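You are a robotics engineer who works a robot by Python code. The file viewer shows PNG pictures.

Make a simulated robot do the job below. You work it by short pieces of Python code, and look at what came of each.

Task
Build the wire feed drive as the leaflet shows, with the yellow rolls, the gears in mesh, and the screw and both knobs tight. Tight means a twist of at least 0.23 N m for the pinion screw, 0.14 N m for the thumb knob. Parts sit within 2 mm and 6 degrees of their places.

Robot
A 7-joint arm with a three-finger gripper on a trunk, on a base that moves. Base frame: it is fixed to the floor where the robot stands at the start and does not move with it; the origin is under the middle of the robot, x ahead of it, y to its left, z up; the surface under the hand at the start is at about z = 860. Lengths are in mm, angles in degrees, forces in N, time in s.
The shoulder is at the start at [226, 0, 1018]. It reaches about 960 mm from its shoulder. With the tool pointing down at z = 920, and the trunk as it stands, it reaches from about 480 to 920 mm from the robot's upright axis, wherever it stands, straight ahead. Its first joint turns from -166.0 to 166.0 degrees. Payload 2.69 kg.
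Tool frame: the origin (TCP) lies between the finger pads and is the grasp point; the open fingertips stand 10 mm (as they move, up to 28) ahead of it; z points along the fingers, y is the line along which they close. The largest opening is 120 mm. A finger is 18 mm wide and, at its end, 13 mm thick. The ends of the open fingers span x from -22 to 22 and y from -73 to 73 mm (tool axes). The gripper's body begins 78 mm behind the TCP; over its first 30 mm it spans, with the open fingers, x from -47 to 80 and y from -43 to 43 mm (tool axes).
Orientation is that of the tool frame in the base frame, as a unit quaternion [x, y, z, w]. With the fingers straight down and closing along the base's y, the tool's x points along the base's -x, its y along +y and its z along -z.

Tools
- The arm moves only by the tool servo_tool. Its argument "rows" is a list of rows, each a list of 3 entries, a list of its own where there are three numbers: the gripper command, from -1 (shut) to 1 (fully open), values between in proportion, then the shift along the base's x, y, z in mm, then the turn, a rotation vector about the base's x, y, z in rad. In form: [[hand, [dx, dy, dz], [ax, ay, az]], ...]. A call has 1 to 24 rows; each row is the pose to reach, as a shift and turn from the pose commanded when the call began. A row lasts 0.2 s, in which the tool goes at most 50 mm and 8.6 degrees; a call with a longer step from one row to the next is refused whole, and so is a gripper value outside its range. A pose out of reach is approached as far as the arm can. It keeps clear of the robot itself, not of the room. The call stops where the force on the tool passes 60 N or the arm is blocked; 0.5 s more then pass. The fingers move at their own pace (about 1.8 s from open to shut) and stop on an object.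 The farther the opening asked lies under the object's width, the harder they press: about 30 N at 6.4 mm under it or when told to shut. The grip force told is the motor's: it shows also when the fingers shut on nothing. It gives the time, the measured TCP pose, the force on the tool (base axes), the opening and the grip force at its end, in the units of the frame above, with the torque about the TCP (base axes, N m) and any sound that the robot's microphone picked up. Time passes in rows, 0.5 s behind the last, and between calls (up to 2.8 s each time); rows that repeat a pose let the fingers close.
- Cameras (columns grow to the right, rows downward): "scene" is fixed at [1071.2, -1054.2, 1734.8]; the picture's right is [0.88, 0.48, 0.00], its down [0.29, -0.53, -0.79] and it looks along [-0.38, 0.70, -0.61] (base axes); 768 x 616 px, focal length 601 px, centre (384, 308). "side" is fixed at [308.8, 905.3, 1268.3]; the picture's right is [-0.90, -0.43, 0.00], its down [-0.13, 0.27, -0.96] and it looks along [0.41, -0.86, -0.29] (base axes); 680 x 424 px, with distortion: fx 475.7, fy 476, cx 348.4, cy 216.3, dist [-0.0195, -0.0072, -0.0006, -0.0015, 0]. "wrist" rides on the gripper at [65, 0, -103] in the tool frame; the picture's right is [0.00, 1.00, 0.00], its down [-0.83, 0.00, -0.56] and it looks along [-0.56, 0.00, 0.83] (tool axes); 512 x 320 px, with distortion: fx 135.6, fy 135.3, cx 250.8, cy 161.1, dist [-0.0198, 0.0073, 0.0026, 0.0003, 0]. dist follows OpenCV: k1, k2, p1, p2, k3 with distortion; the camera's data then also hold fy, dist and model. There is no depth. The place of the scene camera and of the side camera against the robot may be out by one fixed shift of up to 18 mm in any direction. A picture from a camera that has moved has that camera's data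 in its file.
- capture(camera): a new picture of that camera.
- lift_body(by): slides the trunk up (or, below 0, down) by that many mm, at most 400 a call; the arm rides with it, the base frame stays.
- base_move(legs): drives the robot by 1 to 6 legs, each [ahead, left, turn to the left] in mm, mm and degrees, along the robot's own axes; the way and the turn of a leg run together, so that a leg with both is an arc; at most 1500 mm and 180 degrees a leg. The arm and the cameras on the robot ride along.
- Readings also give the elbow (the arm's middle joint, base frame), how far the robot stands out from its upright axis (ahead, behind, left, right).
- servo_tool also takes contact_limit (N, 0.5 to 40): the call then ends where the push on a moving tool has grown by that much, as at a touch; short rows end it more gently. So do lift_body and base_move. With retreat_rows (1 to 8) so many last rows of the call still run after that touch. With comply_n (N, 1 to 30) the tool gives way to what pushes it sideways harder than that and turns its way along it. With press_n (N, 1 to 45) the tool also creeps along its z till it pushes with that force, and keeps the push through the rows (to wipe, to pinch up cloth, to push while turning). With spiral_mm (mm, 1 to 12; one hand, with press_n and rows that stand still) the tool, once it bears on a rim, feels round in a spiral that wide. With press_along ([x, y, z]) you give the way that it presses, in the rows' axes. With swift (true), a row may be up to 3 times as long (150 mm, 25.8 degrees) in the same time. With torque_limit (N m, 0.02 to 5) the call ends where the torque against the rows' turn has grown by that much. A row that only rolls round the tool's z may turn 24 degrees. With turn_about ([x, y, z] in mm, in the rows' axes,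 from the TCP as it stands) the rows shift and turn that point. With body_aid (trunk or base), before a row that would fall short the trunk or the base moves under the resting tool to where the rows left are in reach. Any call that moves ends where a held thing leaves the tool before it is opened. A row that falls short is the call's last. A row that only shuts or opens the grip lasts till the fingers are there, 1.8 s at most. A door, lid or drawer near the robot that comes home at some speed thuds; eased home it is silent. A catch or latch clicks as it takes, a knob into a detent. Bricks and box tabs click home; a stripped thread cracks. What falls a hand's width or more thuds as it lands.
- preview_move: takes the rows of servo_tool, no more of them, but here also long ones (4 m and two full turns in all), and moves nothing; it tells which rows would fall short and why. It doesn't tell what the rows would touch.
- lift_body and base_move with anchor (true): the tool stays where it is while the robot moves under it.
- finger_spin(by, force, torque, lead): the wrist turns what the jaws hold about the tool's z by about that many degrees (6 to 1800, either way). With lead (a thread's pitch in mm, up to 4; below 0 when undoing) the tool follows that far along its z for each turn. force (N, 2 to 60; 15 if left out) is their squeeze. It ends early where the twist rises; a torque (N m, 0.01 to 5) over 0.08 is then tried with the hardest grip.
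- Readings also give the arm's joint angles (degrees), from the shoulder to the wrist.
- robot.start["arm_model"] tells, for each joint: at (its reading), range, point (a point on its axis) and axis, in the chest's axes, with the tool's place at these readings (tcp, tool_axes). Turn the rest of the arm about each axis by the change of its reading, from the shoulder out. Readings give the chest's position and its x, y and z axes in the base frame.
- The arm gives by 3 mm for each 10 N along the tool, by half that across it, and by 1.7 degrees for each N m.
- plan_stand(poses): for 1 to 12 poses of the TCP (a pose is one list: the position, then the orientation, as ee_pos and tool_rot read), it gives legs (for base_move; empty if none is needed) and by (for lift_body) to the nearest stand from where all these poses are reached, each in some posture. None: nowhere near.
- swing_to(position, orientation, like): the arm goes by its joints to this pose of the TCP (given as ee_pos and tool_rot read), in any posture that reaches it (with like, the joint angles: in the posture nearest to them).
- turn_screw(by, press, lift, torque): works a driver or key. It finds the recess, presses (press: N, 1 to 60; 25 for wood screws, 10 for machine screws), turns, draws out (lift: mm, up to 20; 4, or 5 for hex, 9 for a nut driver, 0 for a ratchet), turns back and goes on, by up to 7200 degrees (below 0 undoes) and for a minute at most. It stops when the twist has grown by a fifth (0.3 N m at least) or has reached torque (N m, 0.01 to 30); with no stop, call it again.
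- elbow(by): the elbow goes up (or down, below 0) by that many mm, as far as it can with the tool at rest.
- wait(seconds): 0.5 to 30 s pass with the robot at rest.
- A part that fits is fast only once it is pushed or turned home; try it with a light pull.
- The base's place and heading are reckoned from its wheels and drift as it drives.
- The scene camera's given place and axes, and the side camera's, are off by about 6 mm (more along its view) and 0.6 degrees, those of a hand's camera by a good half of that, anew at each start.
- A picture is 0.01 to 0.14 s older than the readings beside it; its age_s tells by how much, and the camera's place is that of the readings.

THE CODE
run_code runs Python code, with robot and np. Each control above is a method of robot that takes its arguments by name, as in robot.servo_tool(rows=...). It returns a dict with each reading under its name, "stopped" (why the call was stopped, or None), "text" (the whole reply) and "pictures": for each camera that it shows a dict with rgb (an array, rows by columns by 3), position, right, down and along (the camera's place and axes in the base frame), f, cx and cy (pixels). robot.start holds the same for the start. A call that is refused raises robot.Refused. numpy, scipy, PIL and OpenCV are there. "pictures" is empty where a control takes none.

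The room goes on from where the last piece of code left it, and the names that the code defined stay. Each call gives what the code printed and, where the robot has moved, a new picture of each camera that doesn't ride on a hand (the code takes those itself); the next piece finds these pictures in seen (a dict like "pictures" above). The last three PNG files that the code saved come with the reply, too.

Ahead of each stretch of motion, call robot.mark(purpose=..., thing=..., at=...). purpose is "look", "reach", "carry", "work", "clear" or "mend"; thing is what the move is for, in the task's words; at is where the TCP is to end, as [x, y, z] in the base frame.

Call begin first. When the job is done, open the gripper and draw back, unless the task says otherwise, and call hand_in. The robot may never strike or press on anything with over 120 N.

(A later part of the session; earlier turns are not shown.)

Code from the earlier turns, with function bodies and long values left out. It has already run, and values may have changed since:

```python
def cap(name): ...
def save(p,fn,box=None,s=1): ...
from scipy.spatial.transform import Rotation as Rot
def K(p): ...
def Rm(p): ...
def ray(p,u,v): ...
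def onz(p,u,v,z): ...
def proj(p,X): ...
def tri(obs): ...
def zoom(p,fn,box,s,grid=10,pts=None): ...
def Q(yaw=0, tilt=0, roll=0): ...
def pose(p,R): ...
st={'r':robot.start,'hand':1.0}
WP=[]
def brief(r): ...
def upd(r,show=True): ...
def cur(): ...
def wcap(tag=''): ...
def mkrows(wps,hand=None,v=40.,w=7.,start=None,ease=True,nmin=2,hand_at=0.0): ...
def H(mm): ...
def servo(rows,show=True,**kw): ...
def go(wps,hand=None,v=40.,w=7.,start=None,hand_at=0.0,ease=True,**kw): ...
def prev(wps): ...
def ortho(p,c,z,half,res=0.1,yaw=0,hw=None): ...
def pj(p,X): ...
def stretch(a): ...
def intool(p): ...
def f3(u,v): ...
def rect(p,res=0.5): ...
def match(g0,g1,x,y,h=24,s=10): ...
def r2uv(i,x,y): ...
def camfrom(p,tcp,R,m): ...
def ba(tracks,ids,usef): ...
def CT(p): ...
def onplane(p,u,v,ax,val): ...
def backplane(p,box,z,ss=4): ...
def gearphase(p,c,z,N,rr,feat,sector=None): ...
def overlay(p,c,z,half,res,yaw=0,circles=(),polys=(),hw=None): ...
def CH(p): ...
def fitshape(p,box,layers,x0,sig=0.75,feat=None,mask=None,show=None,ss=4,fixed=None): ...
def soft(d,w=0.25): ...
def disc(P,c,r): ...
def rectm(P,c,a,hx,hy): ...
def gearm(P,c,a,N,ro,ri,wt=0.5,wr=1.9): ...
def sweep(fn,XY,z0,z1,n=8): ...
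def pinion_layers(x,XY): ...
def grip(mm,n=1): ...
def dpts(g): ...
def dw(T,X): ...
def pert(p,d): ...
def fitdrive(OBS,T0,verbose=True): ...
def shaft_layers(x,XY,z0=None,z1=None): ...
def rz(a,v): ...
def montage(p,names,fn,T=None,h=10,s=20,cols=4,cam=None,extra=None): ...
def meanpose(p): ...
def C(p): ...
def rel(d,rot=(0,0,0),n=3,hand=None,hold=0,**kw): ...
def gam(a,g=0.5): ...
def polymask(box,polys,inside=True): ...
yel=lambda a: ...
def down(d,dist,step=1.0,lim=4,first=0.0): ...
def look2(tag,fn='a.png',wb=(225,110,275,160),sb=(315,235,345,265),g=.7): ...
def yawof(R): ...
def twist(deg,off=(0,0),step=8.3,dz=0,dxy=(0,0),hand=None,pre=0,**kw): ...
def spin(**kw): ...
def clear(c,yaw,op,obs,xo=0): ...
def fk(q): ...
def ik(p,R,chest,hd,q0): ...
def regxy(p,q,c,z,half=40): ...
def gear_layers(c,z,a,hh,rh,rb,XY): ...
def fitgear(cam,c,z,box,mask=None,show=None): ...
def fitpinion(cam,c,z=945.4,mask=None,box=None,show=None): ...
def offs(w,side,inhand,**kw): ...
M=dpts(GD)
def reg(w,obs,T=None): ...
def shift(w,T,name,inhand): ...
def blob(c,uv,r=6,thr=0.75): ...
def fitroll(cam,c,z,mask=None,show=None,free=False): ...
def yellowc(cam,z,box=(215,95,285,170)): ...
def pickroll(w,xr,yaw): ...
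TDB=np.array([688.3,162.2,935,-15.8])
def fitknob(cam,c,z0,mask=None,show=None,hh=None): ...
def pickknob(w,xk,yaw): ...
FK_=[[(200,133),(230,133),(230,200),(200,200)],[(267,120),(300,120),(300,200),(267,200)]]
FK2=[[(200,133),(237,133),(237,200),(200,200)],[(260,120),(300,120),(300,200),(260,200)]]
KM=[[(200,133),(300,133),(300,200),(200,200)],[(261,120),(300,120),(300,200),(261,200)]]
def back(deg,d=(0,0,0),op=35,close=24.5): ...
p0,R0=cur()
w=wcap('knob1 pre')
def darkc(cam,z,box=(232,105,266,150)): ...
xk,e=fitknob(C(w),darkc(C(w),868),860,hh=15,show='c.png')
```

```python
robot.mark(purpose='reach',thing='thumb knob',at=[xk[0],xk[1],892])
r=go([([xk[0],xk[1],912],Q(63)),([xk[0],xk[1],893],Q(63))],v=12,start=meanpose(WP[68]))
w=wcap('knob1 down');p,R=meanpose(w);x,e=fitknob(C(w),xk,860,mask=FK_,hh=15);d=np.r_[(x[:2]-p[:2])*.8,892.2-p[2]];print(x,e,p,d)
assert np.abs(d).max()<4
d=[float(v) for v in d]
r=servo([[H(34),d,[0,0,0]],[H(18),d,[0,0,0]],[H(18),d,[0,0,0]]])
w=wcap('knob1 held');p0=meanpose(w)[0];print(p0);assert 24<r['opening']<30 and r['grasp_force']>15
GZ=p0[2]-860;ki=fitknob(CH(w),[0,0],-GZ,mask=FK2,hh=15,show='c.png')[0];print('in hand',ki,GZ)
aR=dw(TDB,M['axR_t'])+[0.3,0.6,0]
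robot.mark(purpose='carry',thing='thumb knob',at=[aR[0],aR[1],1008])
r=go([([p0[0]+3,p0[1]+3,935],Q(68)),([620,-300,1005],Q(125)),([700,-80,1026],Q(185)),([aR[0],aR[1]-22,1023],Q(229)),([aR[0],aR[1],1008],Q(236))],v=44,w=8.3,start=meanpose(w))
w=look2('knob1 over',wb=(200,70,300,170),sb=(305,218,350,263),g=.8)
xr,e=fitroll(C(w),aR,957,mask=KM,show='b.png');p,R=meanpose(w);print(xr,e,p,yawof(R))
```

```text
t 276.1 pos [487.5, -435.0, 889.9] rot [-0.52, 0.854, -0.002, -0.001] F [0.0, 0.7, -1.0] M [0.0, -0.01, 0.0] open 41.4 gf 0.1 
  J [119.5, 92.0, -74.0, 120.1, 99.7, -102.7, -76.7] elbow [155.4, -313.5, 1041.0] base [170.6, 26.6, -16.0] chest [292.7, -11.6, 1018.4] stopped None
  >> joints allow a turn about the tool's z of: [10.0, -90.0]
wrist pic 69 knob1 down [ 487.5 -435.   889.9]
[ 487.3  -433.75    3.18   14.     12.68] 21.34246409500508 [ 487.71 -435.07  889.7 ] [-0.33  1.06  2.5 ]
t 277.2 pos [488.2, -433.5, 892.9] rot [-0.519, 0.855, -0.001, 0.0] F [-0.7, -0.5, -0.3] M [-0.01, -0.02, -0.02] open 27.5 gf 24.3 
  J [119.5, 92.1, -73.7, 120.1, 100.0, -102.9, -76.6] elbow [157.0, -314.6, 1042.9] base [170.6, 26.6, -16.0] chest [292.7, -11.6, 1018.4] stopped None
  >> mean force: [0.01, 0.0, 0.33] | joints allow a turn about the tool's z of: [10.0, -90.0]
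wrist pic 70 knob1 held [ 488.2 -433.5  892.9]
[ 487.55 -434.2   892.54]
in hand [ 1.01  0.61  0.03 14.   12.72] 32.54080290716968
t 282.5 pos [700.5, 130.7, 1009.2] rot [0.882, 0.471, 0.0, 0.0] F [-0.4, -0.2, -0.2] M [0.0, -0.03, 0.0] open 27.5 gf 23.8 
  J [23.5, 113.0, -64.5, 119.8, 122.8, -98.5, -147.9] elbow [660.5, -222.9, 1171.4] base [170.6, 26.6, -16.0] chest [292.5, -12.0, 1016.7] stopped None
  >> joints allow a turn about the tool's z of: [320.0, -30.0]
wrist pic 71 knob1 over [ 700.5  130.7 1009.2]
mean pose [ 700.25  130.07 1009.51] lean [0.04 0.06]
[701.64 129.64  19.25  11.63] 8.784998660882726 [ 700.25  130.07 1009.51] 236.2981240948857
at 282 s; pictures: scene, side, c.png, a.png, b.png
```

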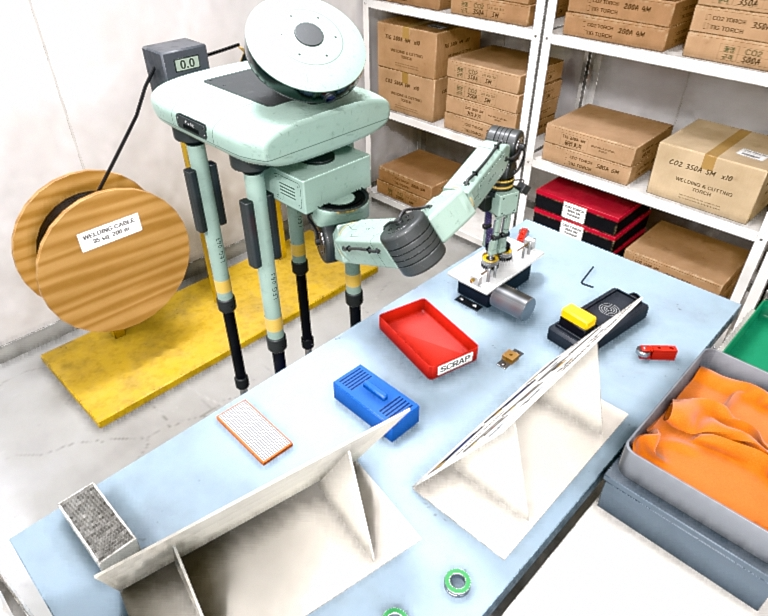

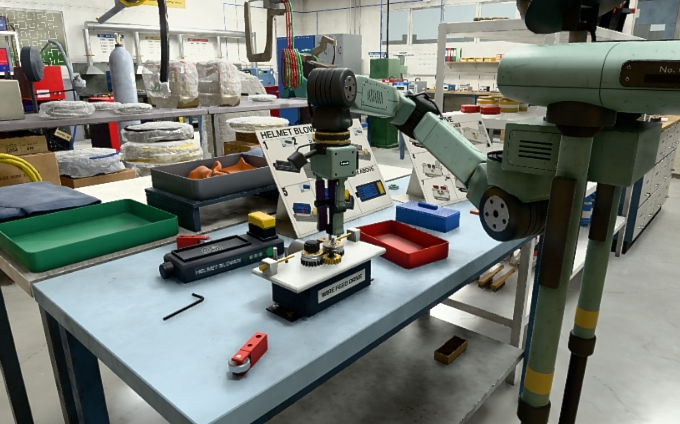

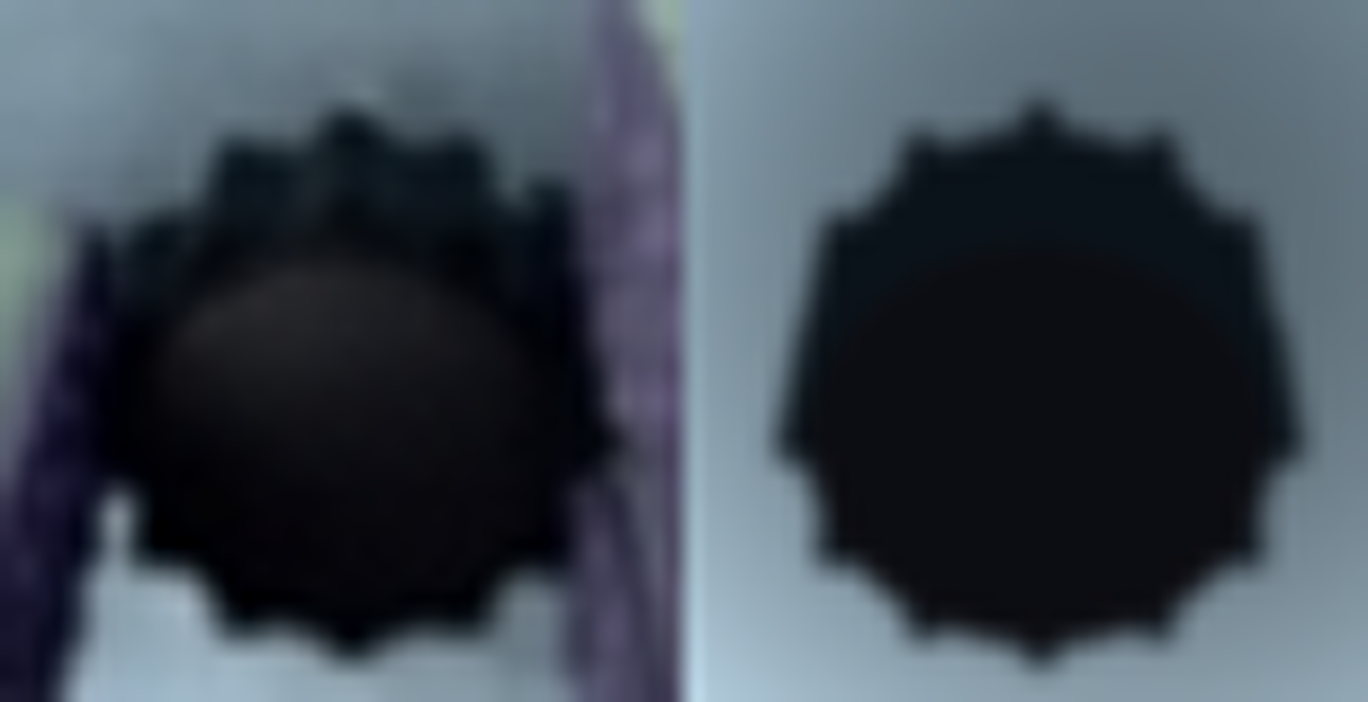

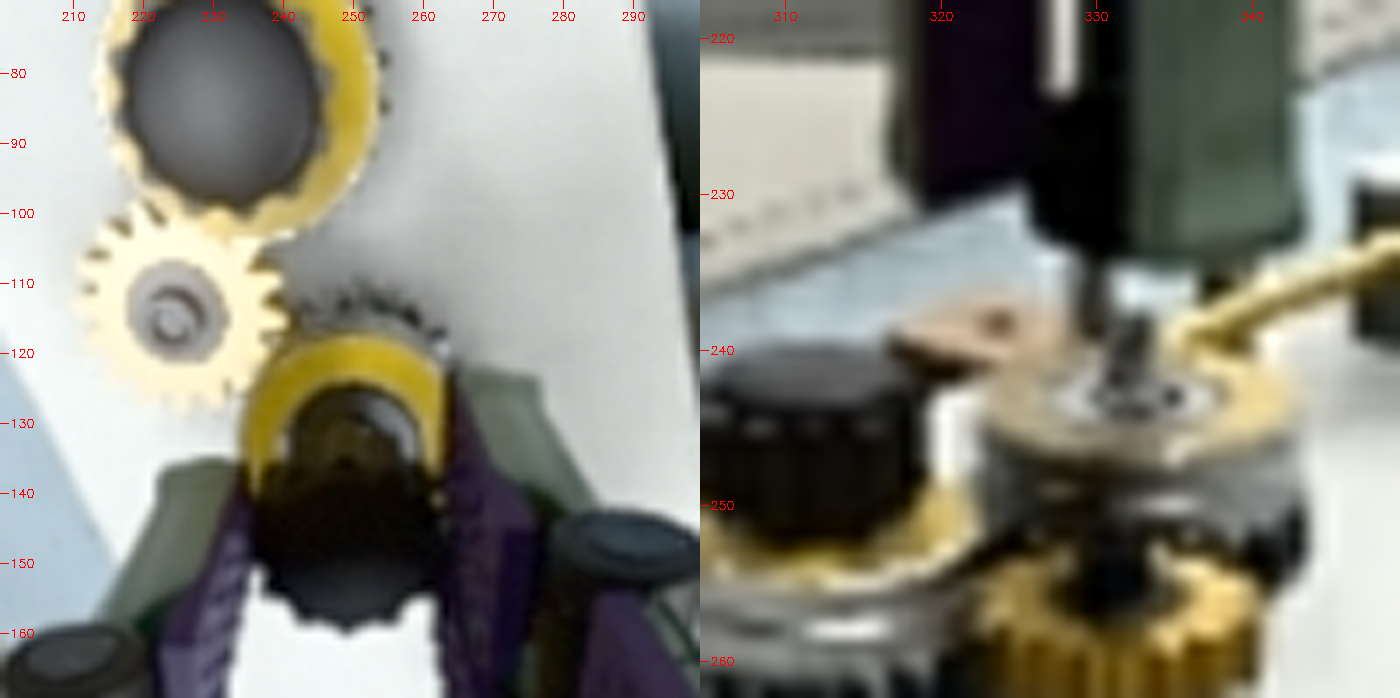

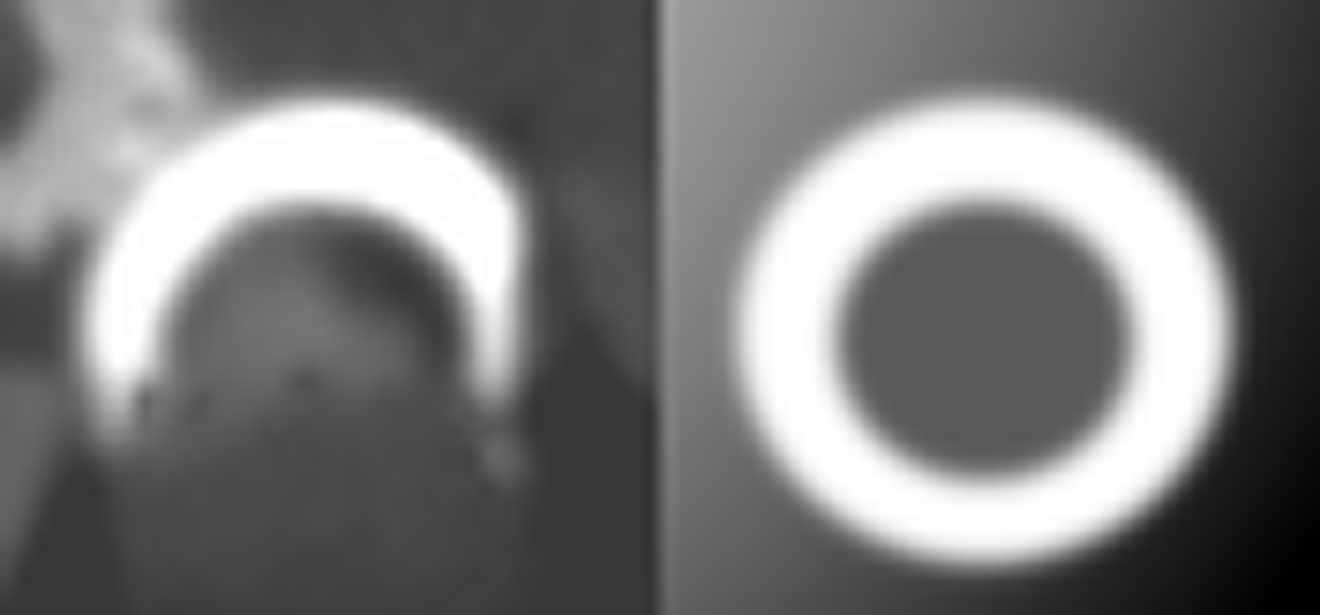

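```python
ki=[0.5,0.5]
robot.mark(purpose='carry',thing='thumb knob',at=[701.5,130.3,994])
r=rel([1.1,0.2,-9],n=3)
w=wcap('knob1 2 over');xr,e=fitroll(C(w),aR,957,mask=KM);p,R=meanpose(w);d=xr[:2]-p[:2]-rz(236,ki);print(xr,e,p,d);assert np.abs(d).max()<2.5
r=down(d*0.85,14,step=1.0,lim=5,first=0.6)
w=look2('knob1 on',wb=(200,90,300,190),sb=(305,218,350,263),g=.8)
```

```text
t 283.4 pos [703.0, 130.2, 999.5] rot [0.883, 0.47, -0.001, -0.001] F [-0.3, -0.4, -0.1] M [-0.02, 0.01, 0.0] open 27.5 gf 24.4 
  J [23.4, 112.1, -65.5, 120.6, 121.6, -97.9, -147.7] elbow [662.8, -219.4, 1165.4] base [170.6, 26.6, -16.0] chest [292.5, -12.0, 1016.7] stopped None
  >> joints allow a turn about the tool's z of: [320.0, -30.0]
wrist pic 72 knob1 2 over [703.  130.2 999.5]
[701.95 129.67  18.6   11.93] 8.301125918865246 [702.2  129.64 999.84] [-0.38  0.73]
t 284.9 pos [701.6, 130.5, 998.2] rot [0.883, 0.47, 0.0, 0.0] F [1.7, -2.4, -0.1] M [-0.06, -0.01, 0.0] open 27.5 gf 23.8 
  J [23.2, 112.0, -65.6, 120.7, 121.4, -97.9, -147.4] elbow [664.3, -223.3, 1166.0] base [170.6, 26.6, -16.0] chest [292.4, -12.1, 1016.7] stopped stopped in row 5: the force on the tool changed by as much as was asked; the commanded pose now lies on the row's line, as far along as the tool got
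  >> joints allow a turn about the tool's z of: [320.0, -30.0] | stopped in row 5: the force on the tool changed by as much as was asked; the commanded pose now lies on the row's line, as far along as the tool got
wrist pic 73 knob1 on [701.6 130.5 998.2]
mean pose [701.58 130.33 998.41] lean [0.09 0.03]
at 285 s; pictures: scene, side, a.png
```

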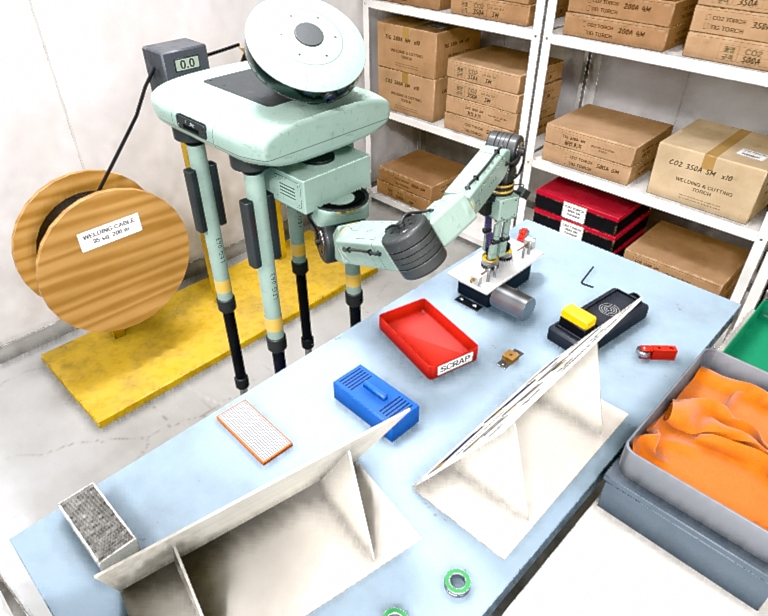

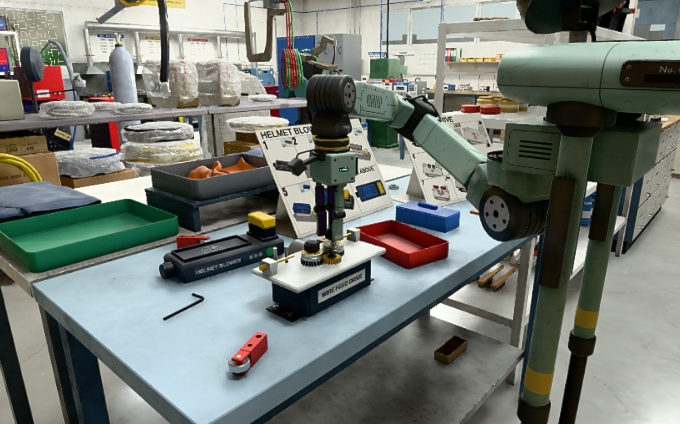

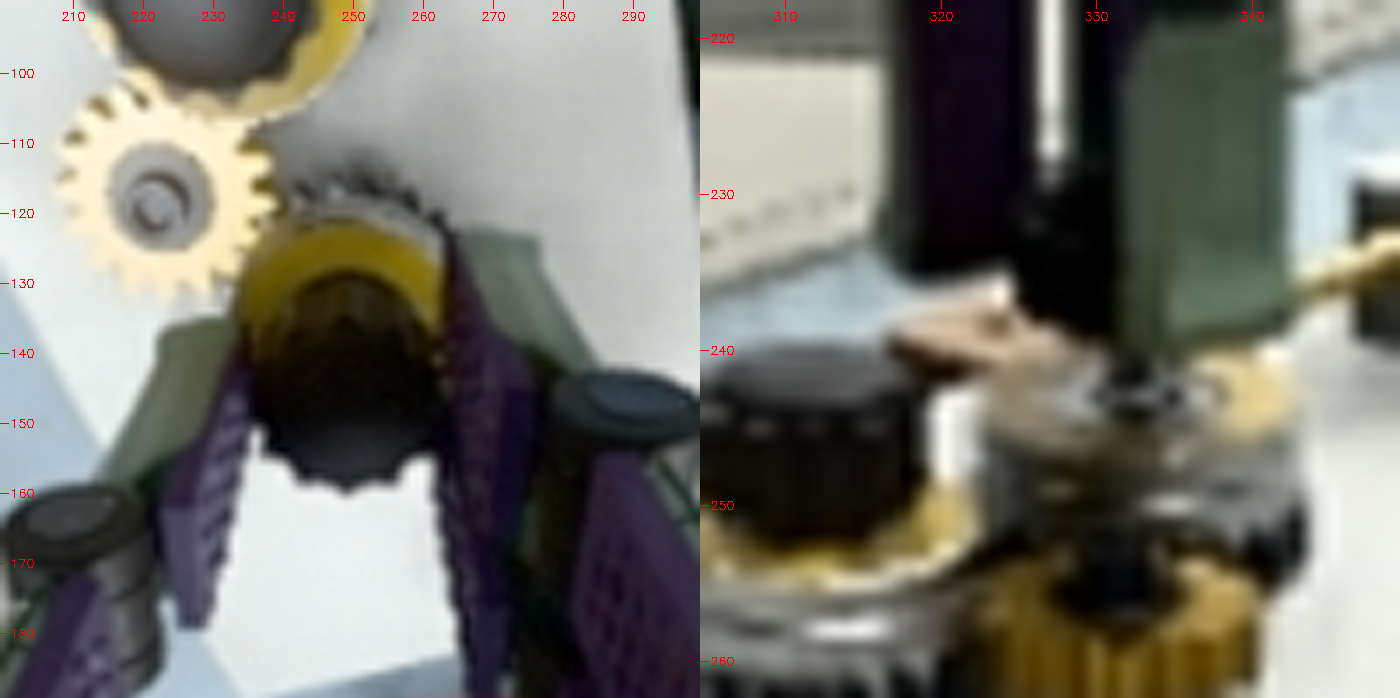

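```python
xr,e=fitroll(C(73),aR,957,mask=KM);p,R=meanpose(WP[73]);print(xr,xr[:2]-p[:2]-rz(236,ki))
r=down([0.35,-0.95],9,step=0.9,lim=6,first=-0.3)
w=look2('knob1 on2',wb=(200,90,300,190),sb=(305,218,350,263),g=.8)
```

```text
[702.08 130.27  17.88  11.42] [0.36 0.63]
t 286.8 pos [702.6, 129.9, 995.1] rot [0.883, 0.47, -0.002, 0.0] F [-1.2, -4.6, 0.5] M [-0.08, 0.02, -0.01] open 27.5 gf 23.4 
  J [23.1, 111.6, -66.1, 120.8, 121.2, -98.0, -147.5] elbow [662.0, -222.4, 1164.0] base [170.7, 26.6, -16.0] chest [292.4, -12.3, 1016.7] stopped stopped in row 7: the force on the tool changed by as much as was asked; the commanded pose now lies on the row's line, as far along as the tool got
  >> joints allow a turn about the tool's z of: [320.0, -30.0] | stopped in row 7: the force on the tool changed by as much as was asked; the commanded pose now lies on the row's line, as far along as the tool got
wrist pic 74 knob1 on2 [702.6 129.9 995.1]
mean pose [702.62 129.44 995.22] lean [-0.22 -0.11]
at 287 s; pictures: scene, side, a.png
```

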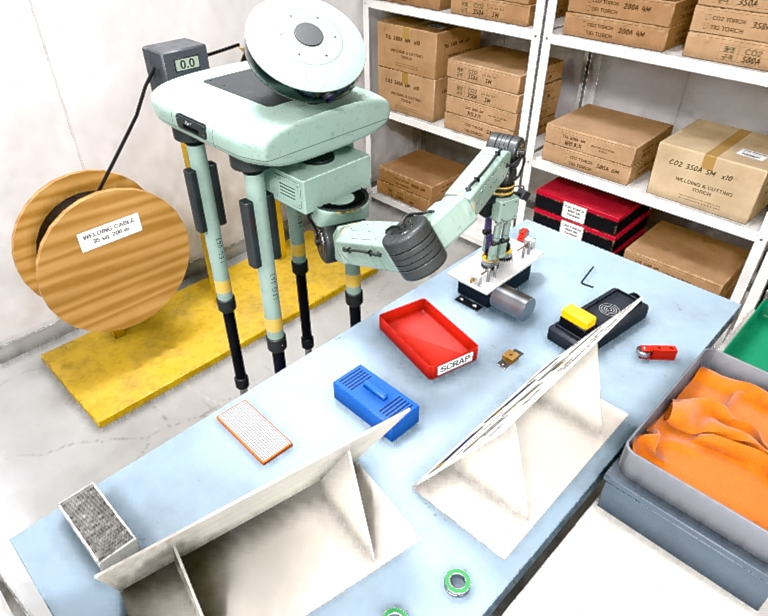

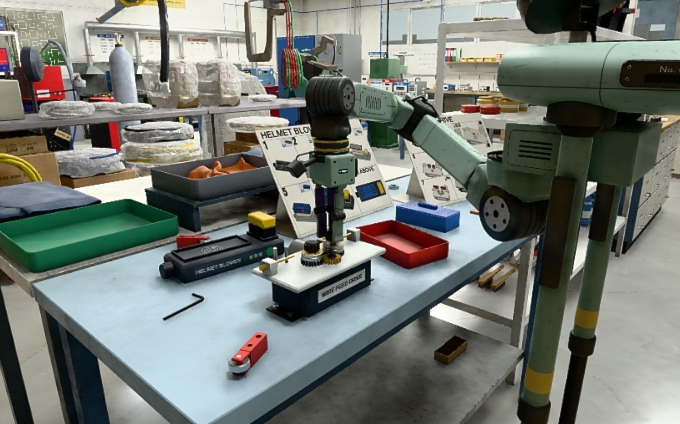

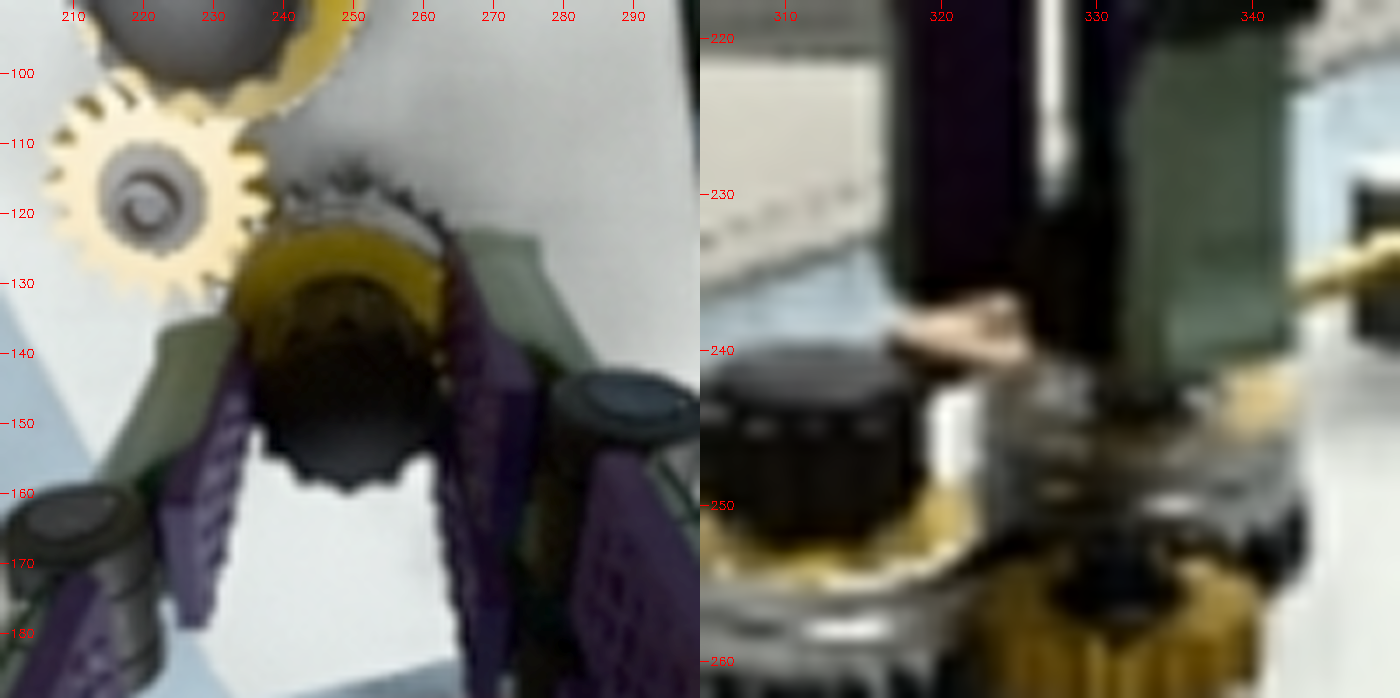

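```python
robot.mark(purpose='work',thing='thumb knob',at=[702.4,129,990.5])
h=st['hand']
rows=[[h,[-0.2,-0.8,0],[0,0,0]]]*3+[[h,[-0.2,-0.8-0.4*(i+1)/20,0],[0,0,float(np.radians(-14.6*(i+1)))]] for i in range(20)]
r=servo(rows,press_n=4,torque_limit=0.2)
w=look2('knob1 s1',wb=(200,90,300,190),sb=(305,218,350,263),g=.8);print(yawof(cur()[1]))
```

```text
t 291.9 pos [702.9, 129.8, 993.7] rot [0.468, 0.884, -0.001, -0.002] F [-2.3, -2.4, 3.4] M [-0.02, -0.02, 0.04] open 27.5 gf 24.1 
  J [29.1, 125.0, -71.6, 120.9, 129.1, -86.0, 136.1] elbow [617.4, -224.1, 1233.3] base [170.6, 26.6, -16.0] chest [292.1, -12.1, 1016.7] stopped None
  >> joints allow a turn about the tool's z of: [30.0, -320.0]
wrist pic 75 knob1 s1 [702.9 129.8 993.7]
mean pose [702.48 128.61 993.85] lean [-0.29 -0.09]
304.2051870750065
at 292 s; pictures: scene, side, a.png
```

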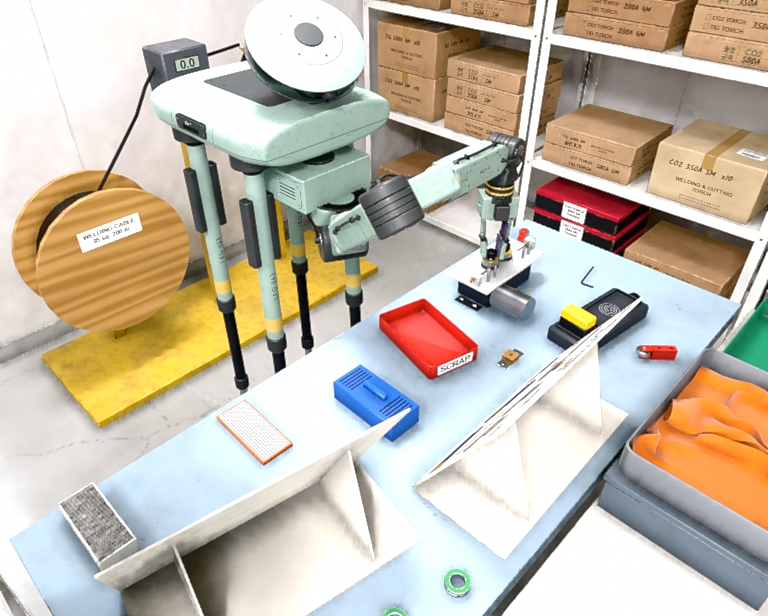

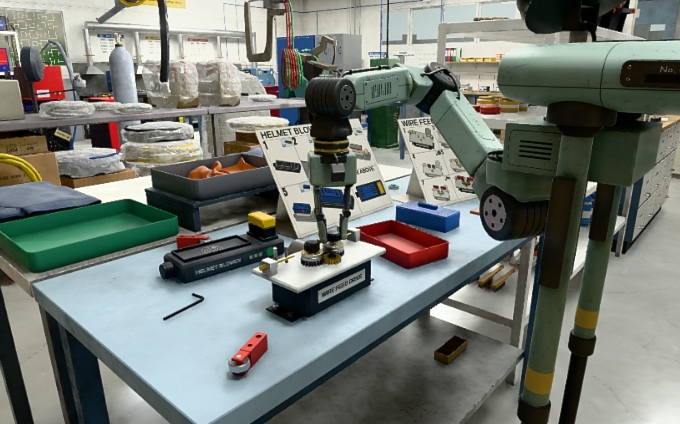

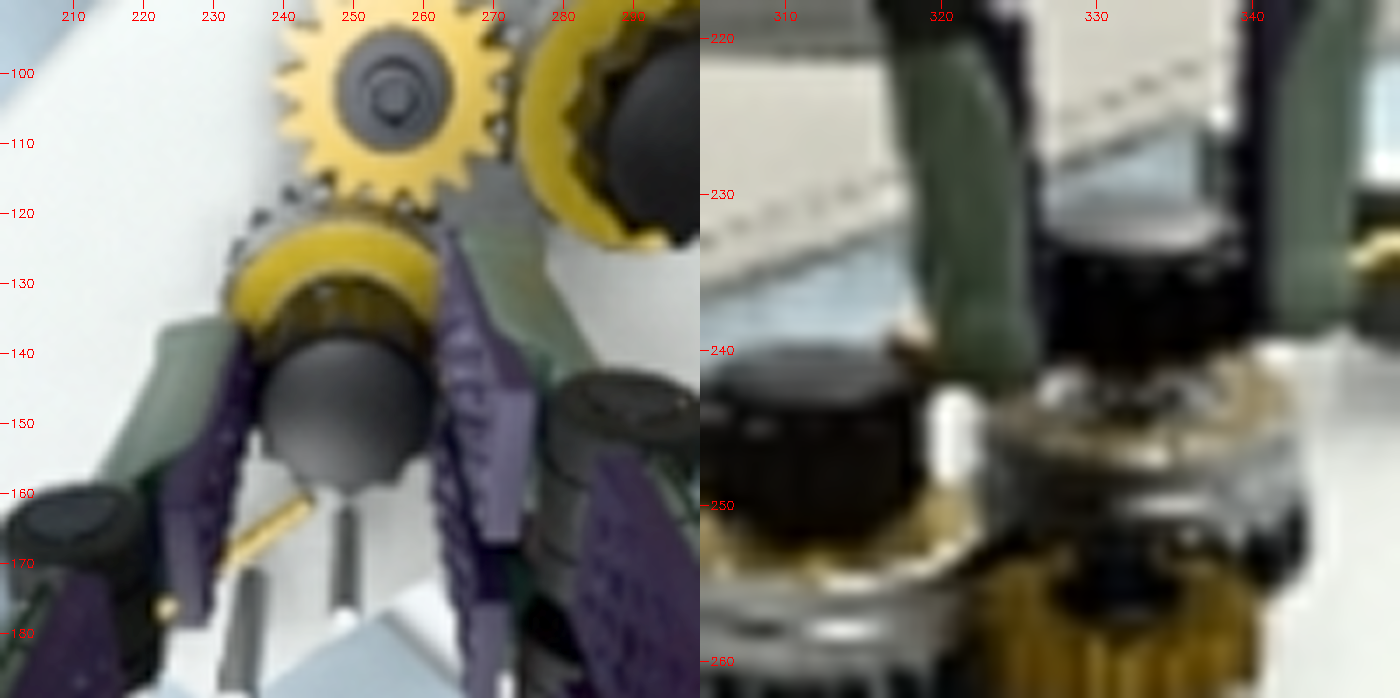

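```python
for k in range(5):
    r=back(300,(-0.3,-0.4,0.6) if k==0 else (0,0,-0.8),op=33)
    r=twist(-300,step=20 if k<3 else 13,torque_limit=0.12)
    if r['stopped']: break
w=look2('knob1 s5',wb=(200,90,300,190),sb=(305,218,350,263),g=.8);print(k,yawof(cur()[1]))
```

```text
>> joints allow a turn about the tool's z of: [30.0, -320.0]
t 297.2 pos [701.2, 128.5, 993.1] rot [0.847, 0.532, -0.001, -0.001] F [0.1, 0.2, 0.1] M [0.01, 0.0, 0.0] open 27.6 gf 11.3 
  J [19.7, 104.3, -62.7, 121.1, 117.3, -104.6, -151.7] elbow [689.1, -214.8, 1122.1] base [170.6, 26.6, -16.0] chest [292.2, -12.0, 1016.4] stopped None
  >> mean force: [0.22, -0.22, 0.12] | joints allow a turn about the tool's z of: [330.0, -20.0]
t 300.6 pos [702.9, 128.8, 991.8] rot [0.47, 0.883, -0.002, -0.001] F [-1.9, -1.5, 0.3] M [-0.01, 0.08, 0.02] open 27.6 gf 11.1 
  J [23.7, 112.7, -66.8, 121.1, 121.7, -96.7, 143.9] elbow [662.4, -222.8, 1167.7] base [170.6, 26.6, -16.0] chest [292.1, -12.1, 1016.4] stopped None
  >> joints allow a turn about the tool's z of: [30.0, -320.0]
  >> joints allow a turn about the tool's z of: [30.0, -320.0]
t 305.2 pos [703.7, 129.1, 991.1] rot [0.848, 0.529, 0.0, 0.0] F [0.6, 0.8, 0.2] M [0.04, 0.05, 0.0] open 27.1 gf 10.7 
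  J [19.7, 104.3, -62.7, 121.2, 117.2, -104.6, -151.4] elbow [686.2, -215.3, 1117.6] base [170.7, 26.6, -16.0] chest [293.0, -12.5, 1016.1] stopped None
  >> mean force: [-0.86, 0.29, -0.22] | joints allow a turn about the tool's z of: [330.0, -20.0]
t 308.6 pos [702.6, 129.5, 991.1] rot [0.47, 0.882, -0.001, -0.003] F [-3.5, -0.8, 0.7] M [0.02, -0.05, 0.05] open 27.1 gf 9.9 
  J [23.5, 111.9, -66.6, 121.2, 121.3, -97.2, 144.4] elbow [663.2, -223.2, 1165.5] base [170.6, 26.6, -16.0] chest [293.1, -12.6, 1016.4] stopped None
  >> joints allow a turn about the tool's z of: [30.0, -320.0]
  >> joints allow a turn about the tool's z of: [30.0, -320.0]
t 313.3 pos [703.0, 130.4, 990.3] rot [0.849, 0.529, 0.0, -0.003] F [-0.1, 0.8, -0.6] M [0.0, 0.03, -0.01] open 27.7 gf 10.9 
  J [19.6, 103.7, -62.7, 121.3, 116.9, -104.8, -151.2] elbow [687.1, -217.1, 1118.2] base [170.7, 26.6, -16.0] chest [292.6, -13.0, 1018.0] stopped None
  >> mean force: [-0.92, 0.18, -0.08] | joints allow a turn about the tool's z of: [330.0, -20.0]
t 317.2 pos [703.4, 130.1, 989.5] rot [0.469, 0.883, -0.002, -0.004] F [0.1, 0.8, -2.1] M [0.03, 0.01, -0.01] open 27.1 gf 10.2 
  J [24.3, 113.3, -67.2, 121.3, 122.0, -95.6, 143.3] elbow [657.5, -224.6, 1169.4] base [170.6, 26.6, -16.0] chest [292.8, -13.0, 1017.8] stopped None
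  >> joints allow a turn about the tool's z of: [30.0, -320.0]
  >> joints allow a turn about the tool's z of: [30.0, -320.0]
t 322.3 pos [701.2, 130.1, 991.3] rot [0.847, 0.531, 0.0, -0.001] F [-0.4, -0.2, -1.1] M [-0.02, 0.02, -0.04] open 27.5 gf 11.4 
  J [20.2, 104.6, -63.2, 121.6, 117.2, -103.7, -151.9] elbow [684.9, -214.9, 1125.1] base [170.6, 26.6, -16.0] chest [292.7, -13.1, 1018.4] stopped None
  >> mean force: [0.79, -0.72, -0.23] | joints allow a turn about the tool's z of: [330.0, -20.0]
t 326.9 pos [704.0, 129.6, 991.3] rot [0.001, 1.0, -0.002, -0.002] F [-0.1, -0.2, -1.0] M [-0.01, 0.0, 0.0] open 27.5 gf 10.8 
  J [23.2, 111.4, -66.5, 121.2, 120.8, -97.7, 88.7] elbow [665.3, -222.1, 1162.7] base [170.7, 26.6, -16.0] chest [292.7, -13.1, 1018.1] stopped stopped in row 21: the torque grew by the amount asked; the commanded pose is now the measured one
  >> joints allow a turn about the tool's z of: [90.0, -270.0] | stopped in row 21: the torque grew by the amount asked; the commanded pose is now the measured one
wrist pic 76 knob1 s5 [704.  129.6 991.3]
mean pose [704.19 129.41 991.02] lean [-0.23 -0.28]
3 359.88495011431735
at 327 s; pictures: scene, side, a.png
```

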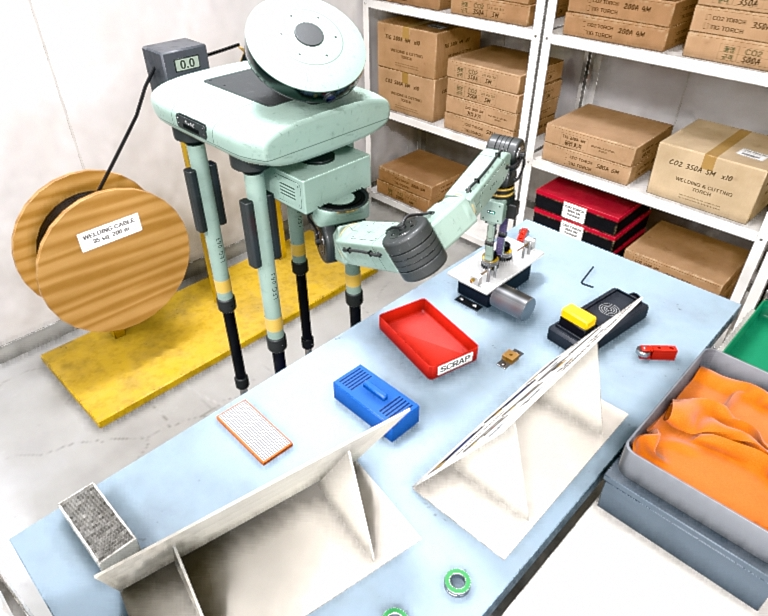

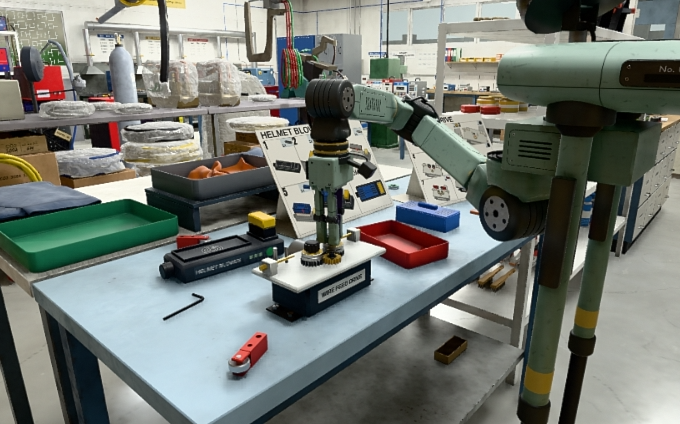

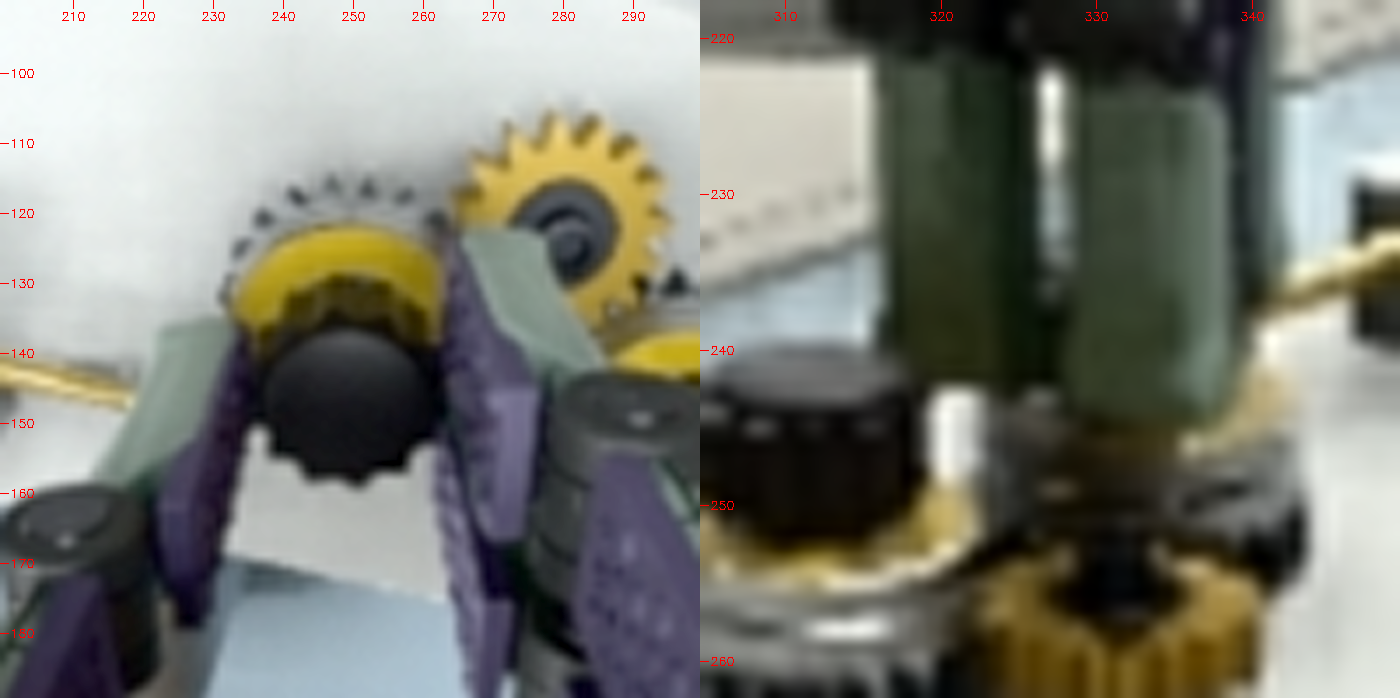

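```python
import inspect
print(st.keys()); print(cur()); print(M)
```

```text
dict_keys(['r', 'hand', 'cmd'])
(array([704. , 129.6, 991.3]), Rotation.from_matrix(array([[-1.,  0., -0.],
                            [ 0.,  1., -0.],
                            [ 0., -0., -1.]])))
{'S_t': (0, 0, np.float64(8.682028917150053)), 'axL_t': (np.float64(22.697844536475525), np.float64(27.69169986344602), np.float64(31.055156011235564)), 'axL_b': (np.float64(22.697844536475525), np.float64(27.69169986344602), 0), 'p1L_t': (np.float64(58.500770328445284), np.float64(58.31627462468729), np.float64(30.708661860393544)), 'p1L_b': (np.float64(58.500770328445284), np.float64(58.31627462468729), 0), 'p2L_t': (np.float64(58.500770328445284), np.float64(84.03850971279014), np.float64(35.584498669114474)), 'p2L_b': (np.float64(58.500770328445284), np.float64(84.03850971279014), 0), 'tubeL': (np.float64(43.206086071671834), np.float64(53.32042885721562), np.float64(15.907817876344684)), 'axR_t': (np.float64(22.697844536475525), np.float64(-27.69169986344602), np.float64(31.055156011235564)), 'axR_b': (np.float64(22.697844536475525), np.float64(-27.69169986344602), 0), 'p1R_t': (np.float64(58.500770328445284), np.float64(-58.31627462468729), np.float64(30.708661860393544)), 'p1R_b': (np.float64(58.500770328445284), np.float64(-58.31627462468729), 0), 'p2R_t': (np.float64(58.500770328445284), np.float64(-84.03850971279014), np.float64(35.584498669114474)), 'p2R_b': (np.float64(58.500770328445284), np.float64(-84.03850971279014), 0), 'tubeR': (np.float64(43.206086071671834), np.float64(-53.32042885721562), np.float64(15.907817876344684))}
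at 327 s; pictures: none, as the robot has not moved
```

```python
robot.mark(purpose='work',thing='thumb knob',at=[704,129.5,991])
r=grip(18)
r=twist(-36,step=1.5,torque_limit=0.25)
print(r['text'])
```

```text
t 327.6 pos [704.0, 129.6, 991.3] rot [0.001, 1.0, -0.002, -0.001] F [0.0, -0.8, 0.4] M [0.03, 0.01, -0.06] open 27.5 gf 28.3 
  J [23.3, 111.5, -66.5, 121.2, 120.8, -97.6, 88.8] elbow [666.4, -222.4, 1163.0] base [170.7, 26.6, -16.0] chest [292.7, -13.0, 1018.1] stopped None
  >> mean force: [0.02, -0.48, 0.11] | joints allow a turn about the tool's z of: [90.0, -270.0]
t 330.4 pos [703.6, 129.6, 991.3] rot [0.085, 0.996, -0.002, -0.002] F [0.2, 1.0, 0.7] M [-0.01, -0.01, -0.24] open 27.5 gf 27.6 
  J [24.0, 112.8, -67.0, 121.3, 121.6, -96.3, 97.6] elbow [659.9, -221.6, 1172.0] base [170.6, 26.6, -16.0] chest [292.7, -13.0, 1018.2] stopped stopped in row 8: the torque grew by the amount asked; the commanded pose is now the measured one
  >> joints allow a turn about the tool's z of: [80.0, -280.0] | stopped in row 8: the torque grew by the amount asked; the commanded pose is now the measured one
t: 330.4
ee_pos: [703.6, 129.6, 991.3]
tool_rot: [0.085, 0.996, -0.002, -0.002]
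force: [0.2, 1.0, 0.7]
moment: [-0.01, -0.01, -0.24]
opening: 27.5
grasp_force: 27.6
joint angles: [24.0, 112.8, -67.0, 121.3, 121.6, -96.3, 97.6]
elbow: [659.9, -221.6, 1172.0]
joints allow a turn about the tool's z of: [80.0, -280.0]
trunk travel left (down, up): [-595.0, 18.0]
robot x, y, heading: [170.6, 26.6, -16.0]
stands out: [610.0, 306.0, 306.0, 306.0]
chest position: [292.7, -13.0, 1018.2]
chest axes: [[0.9613, -0.2755, 0.0], [0.2755, 0.9613, 0.0], [0.0, 0.0, 1.0]]
stopped in row 8: the torque grew by the amount asked; the commanded pose is now the measured one
at 330 s; pictures: scene, side
```

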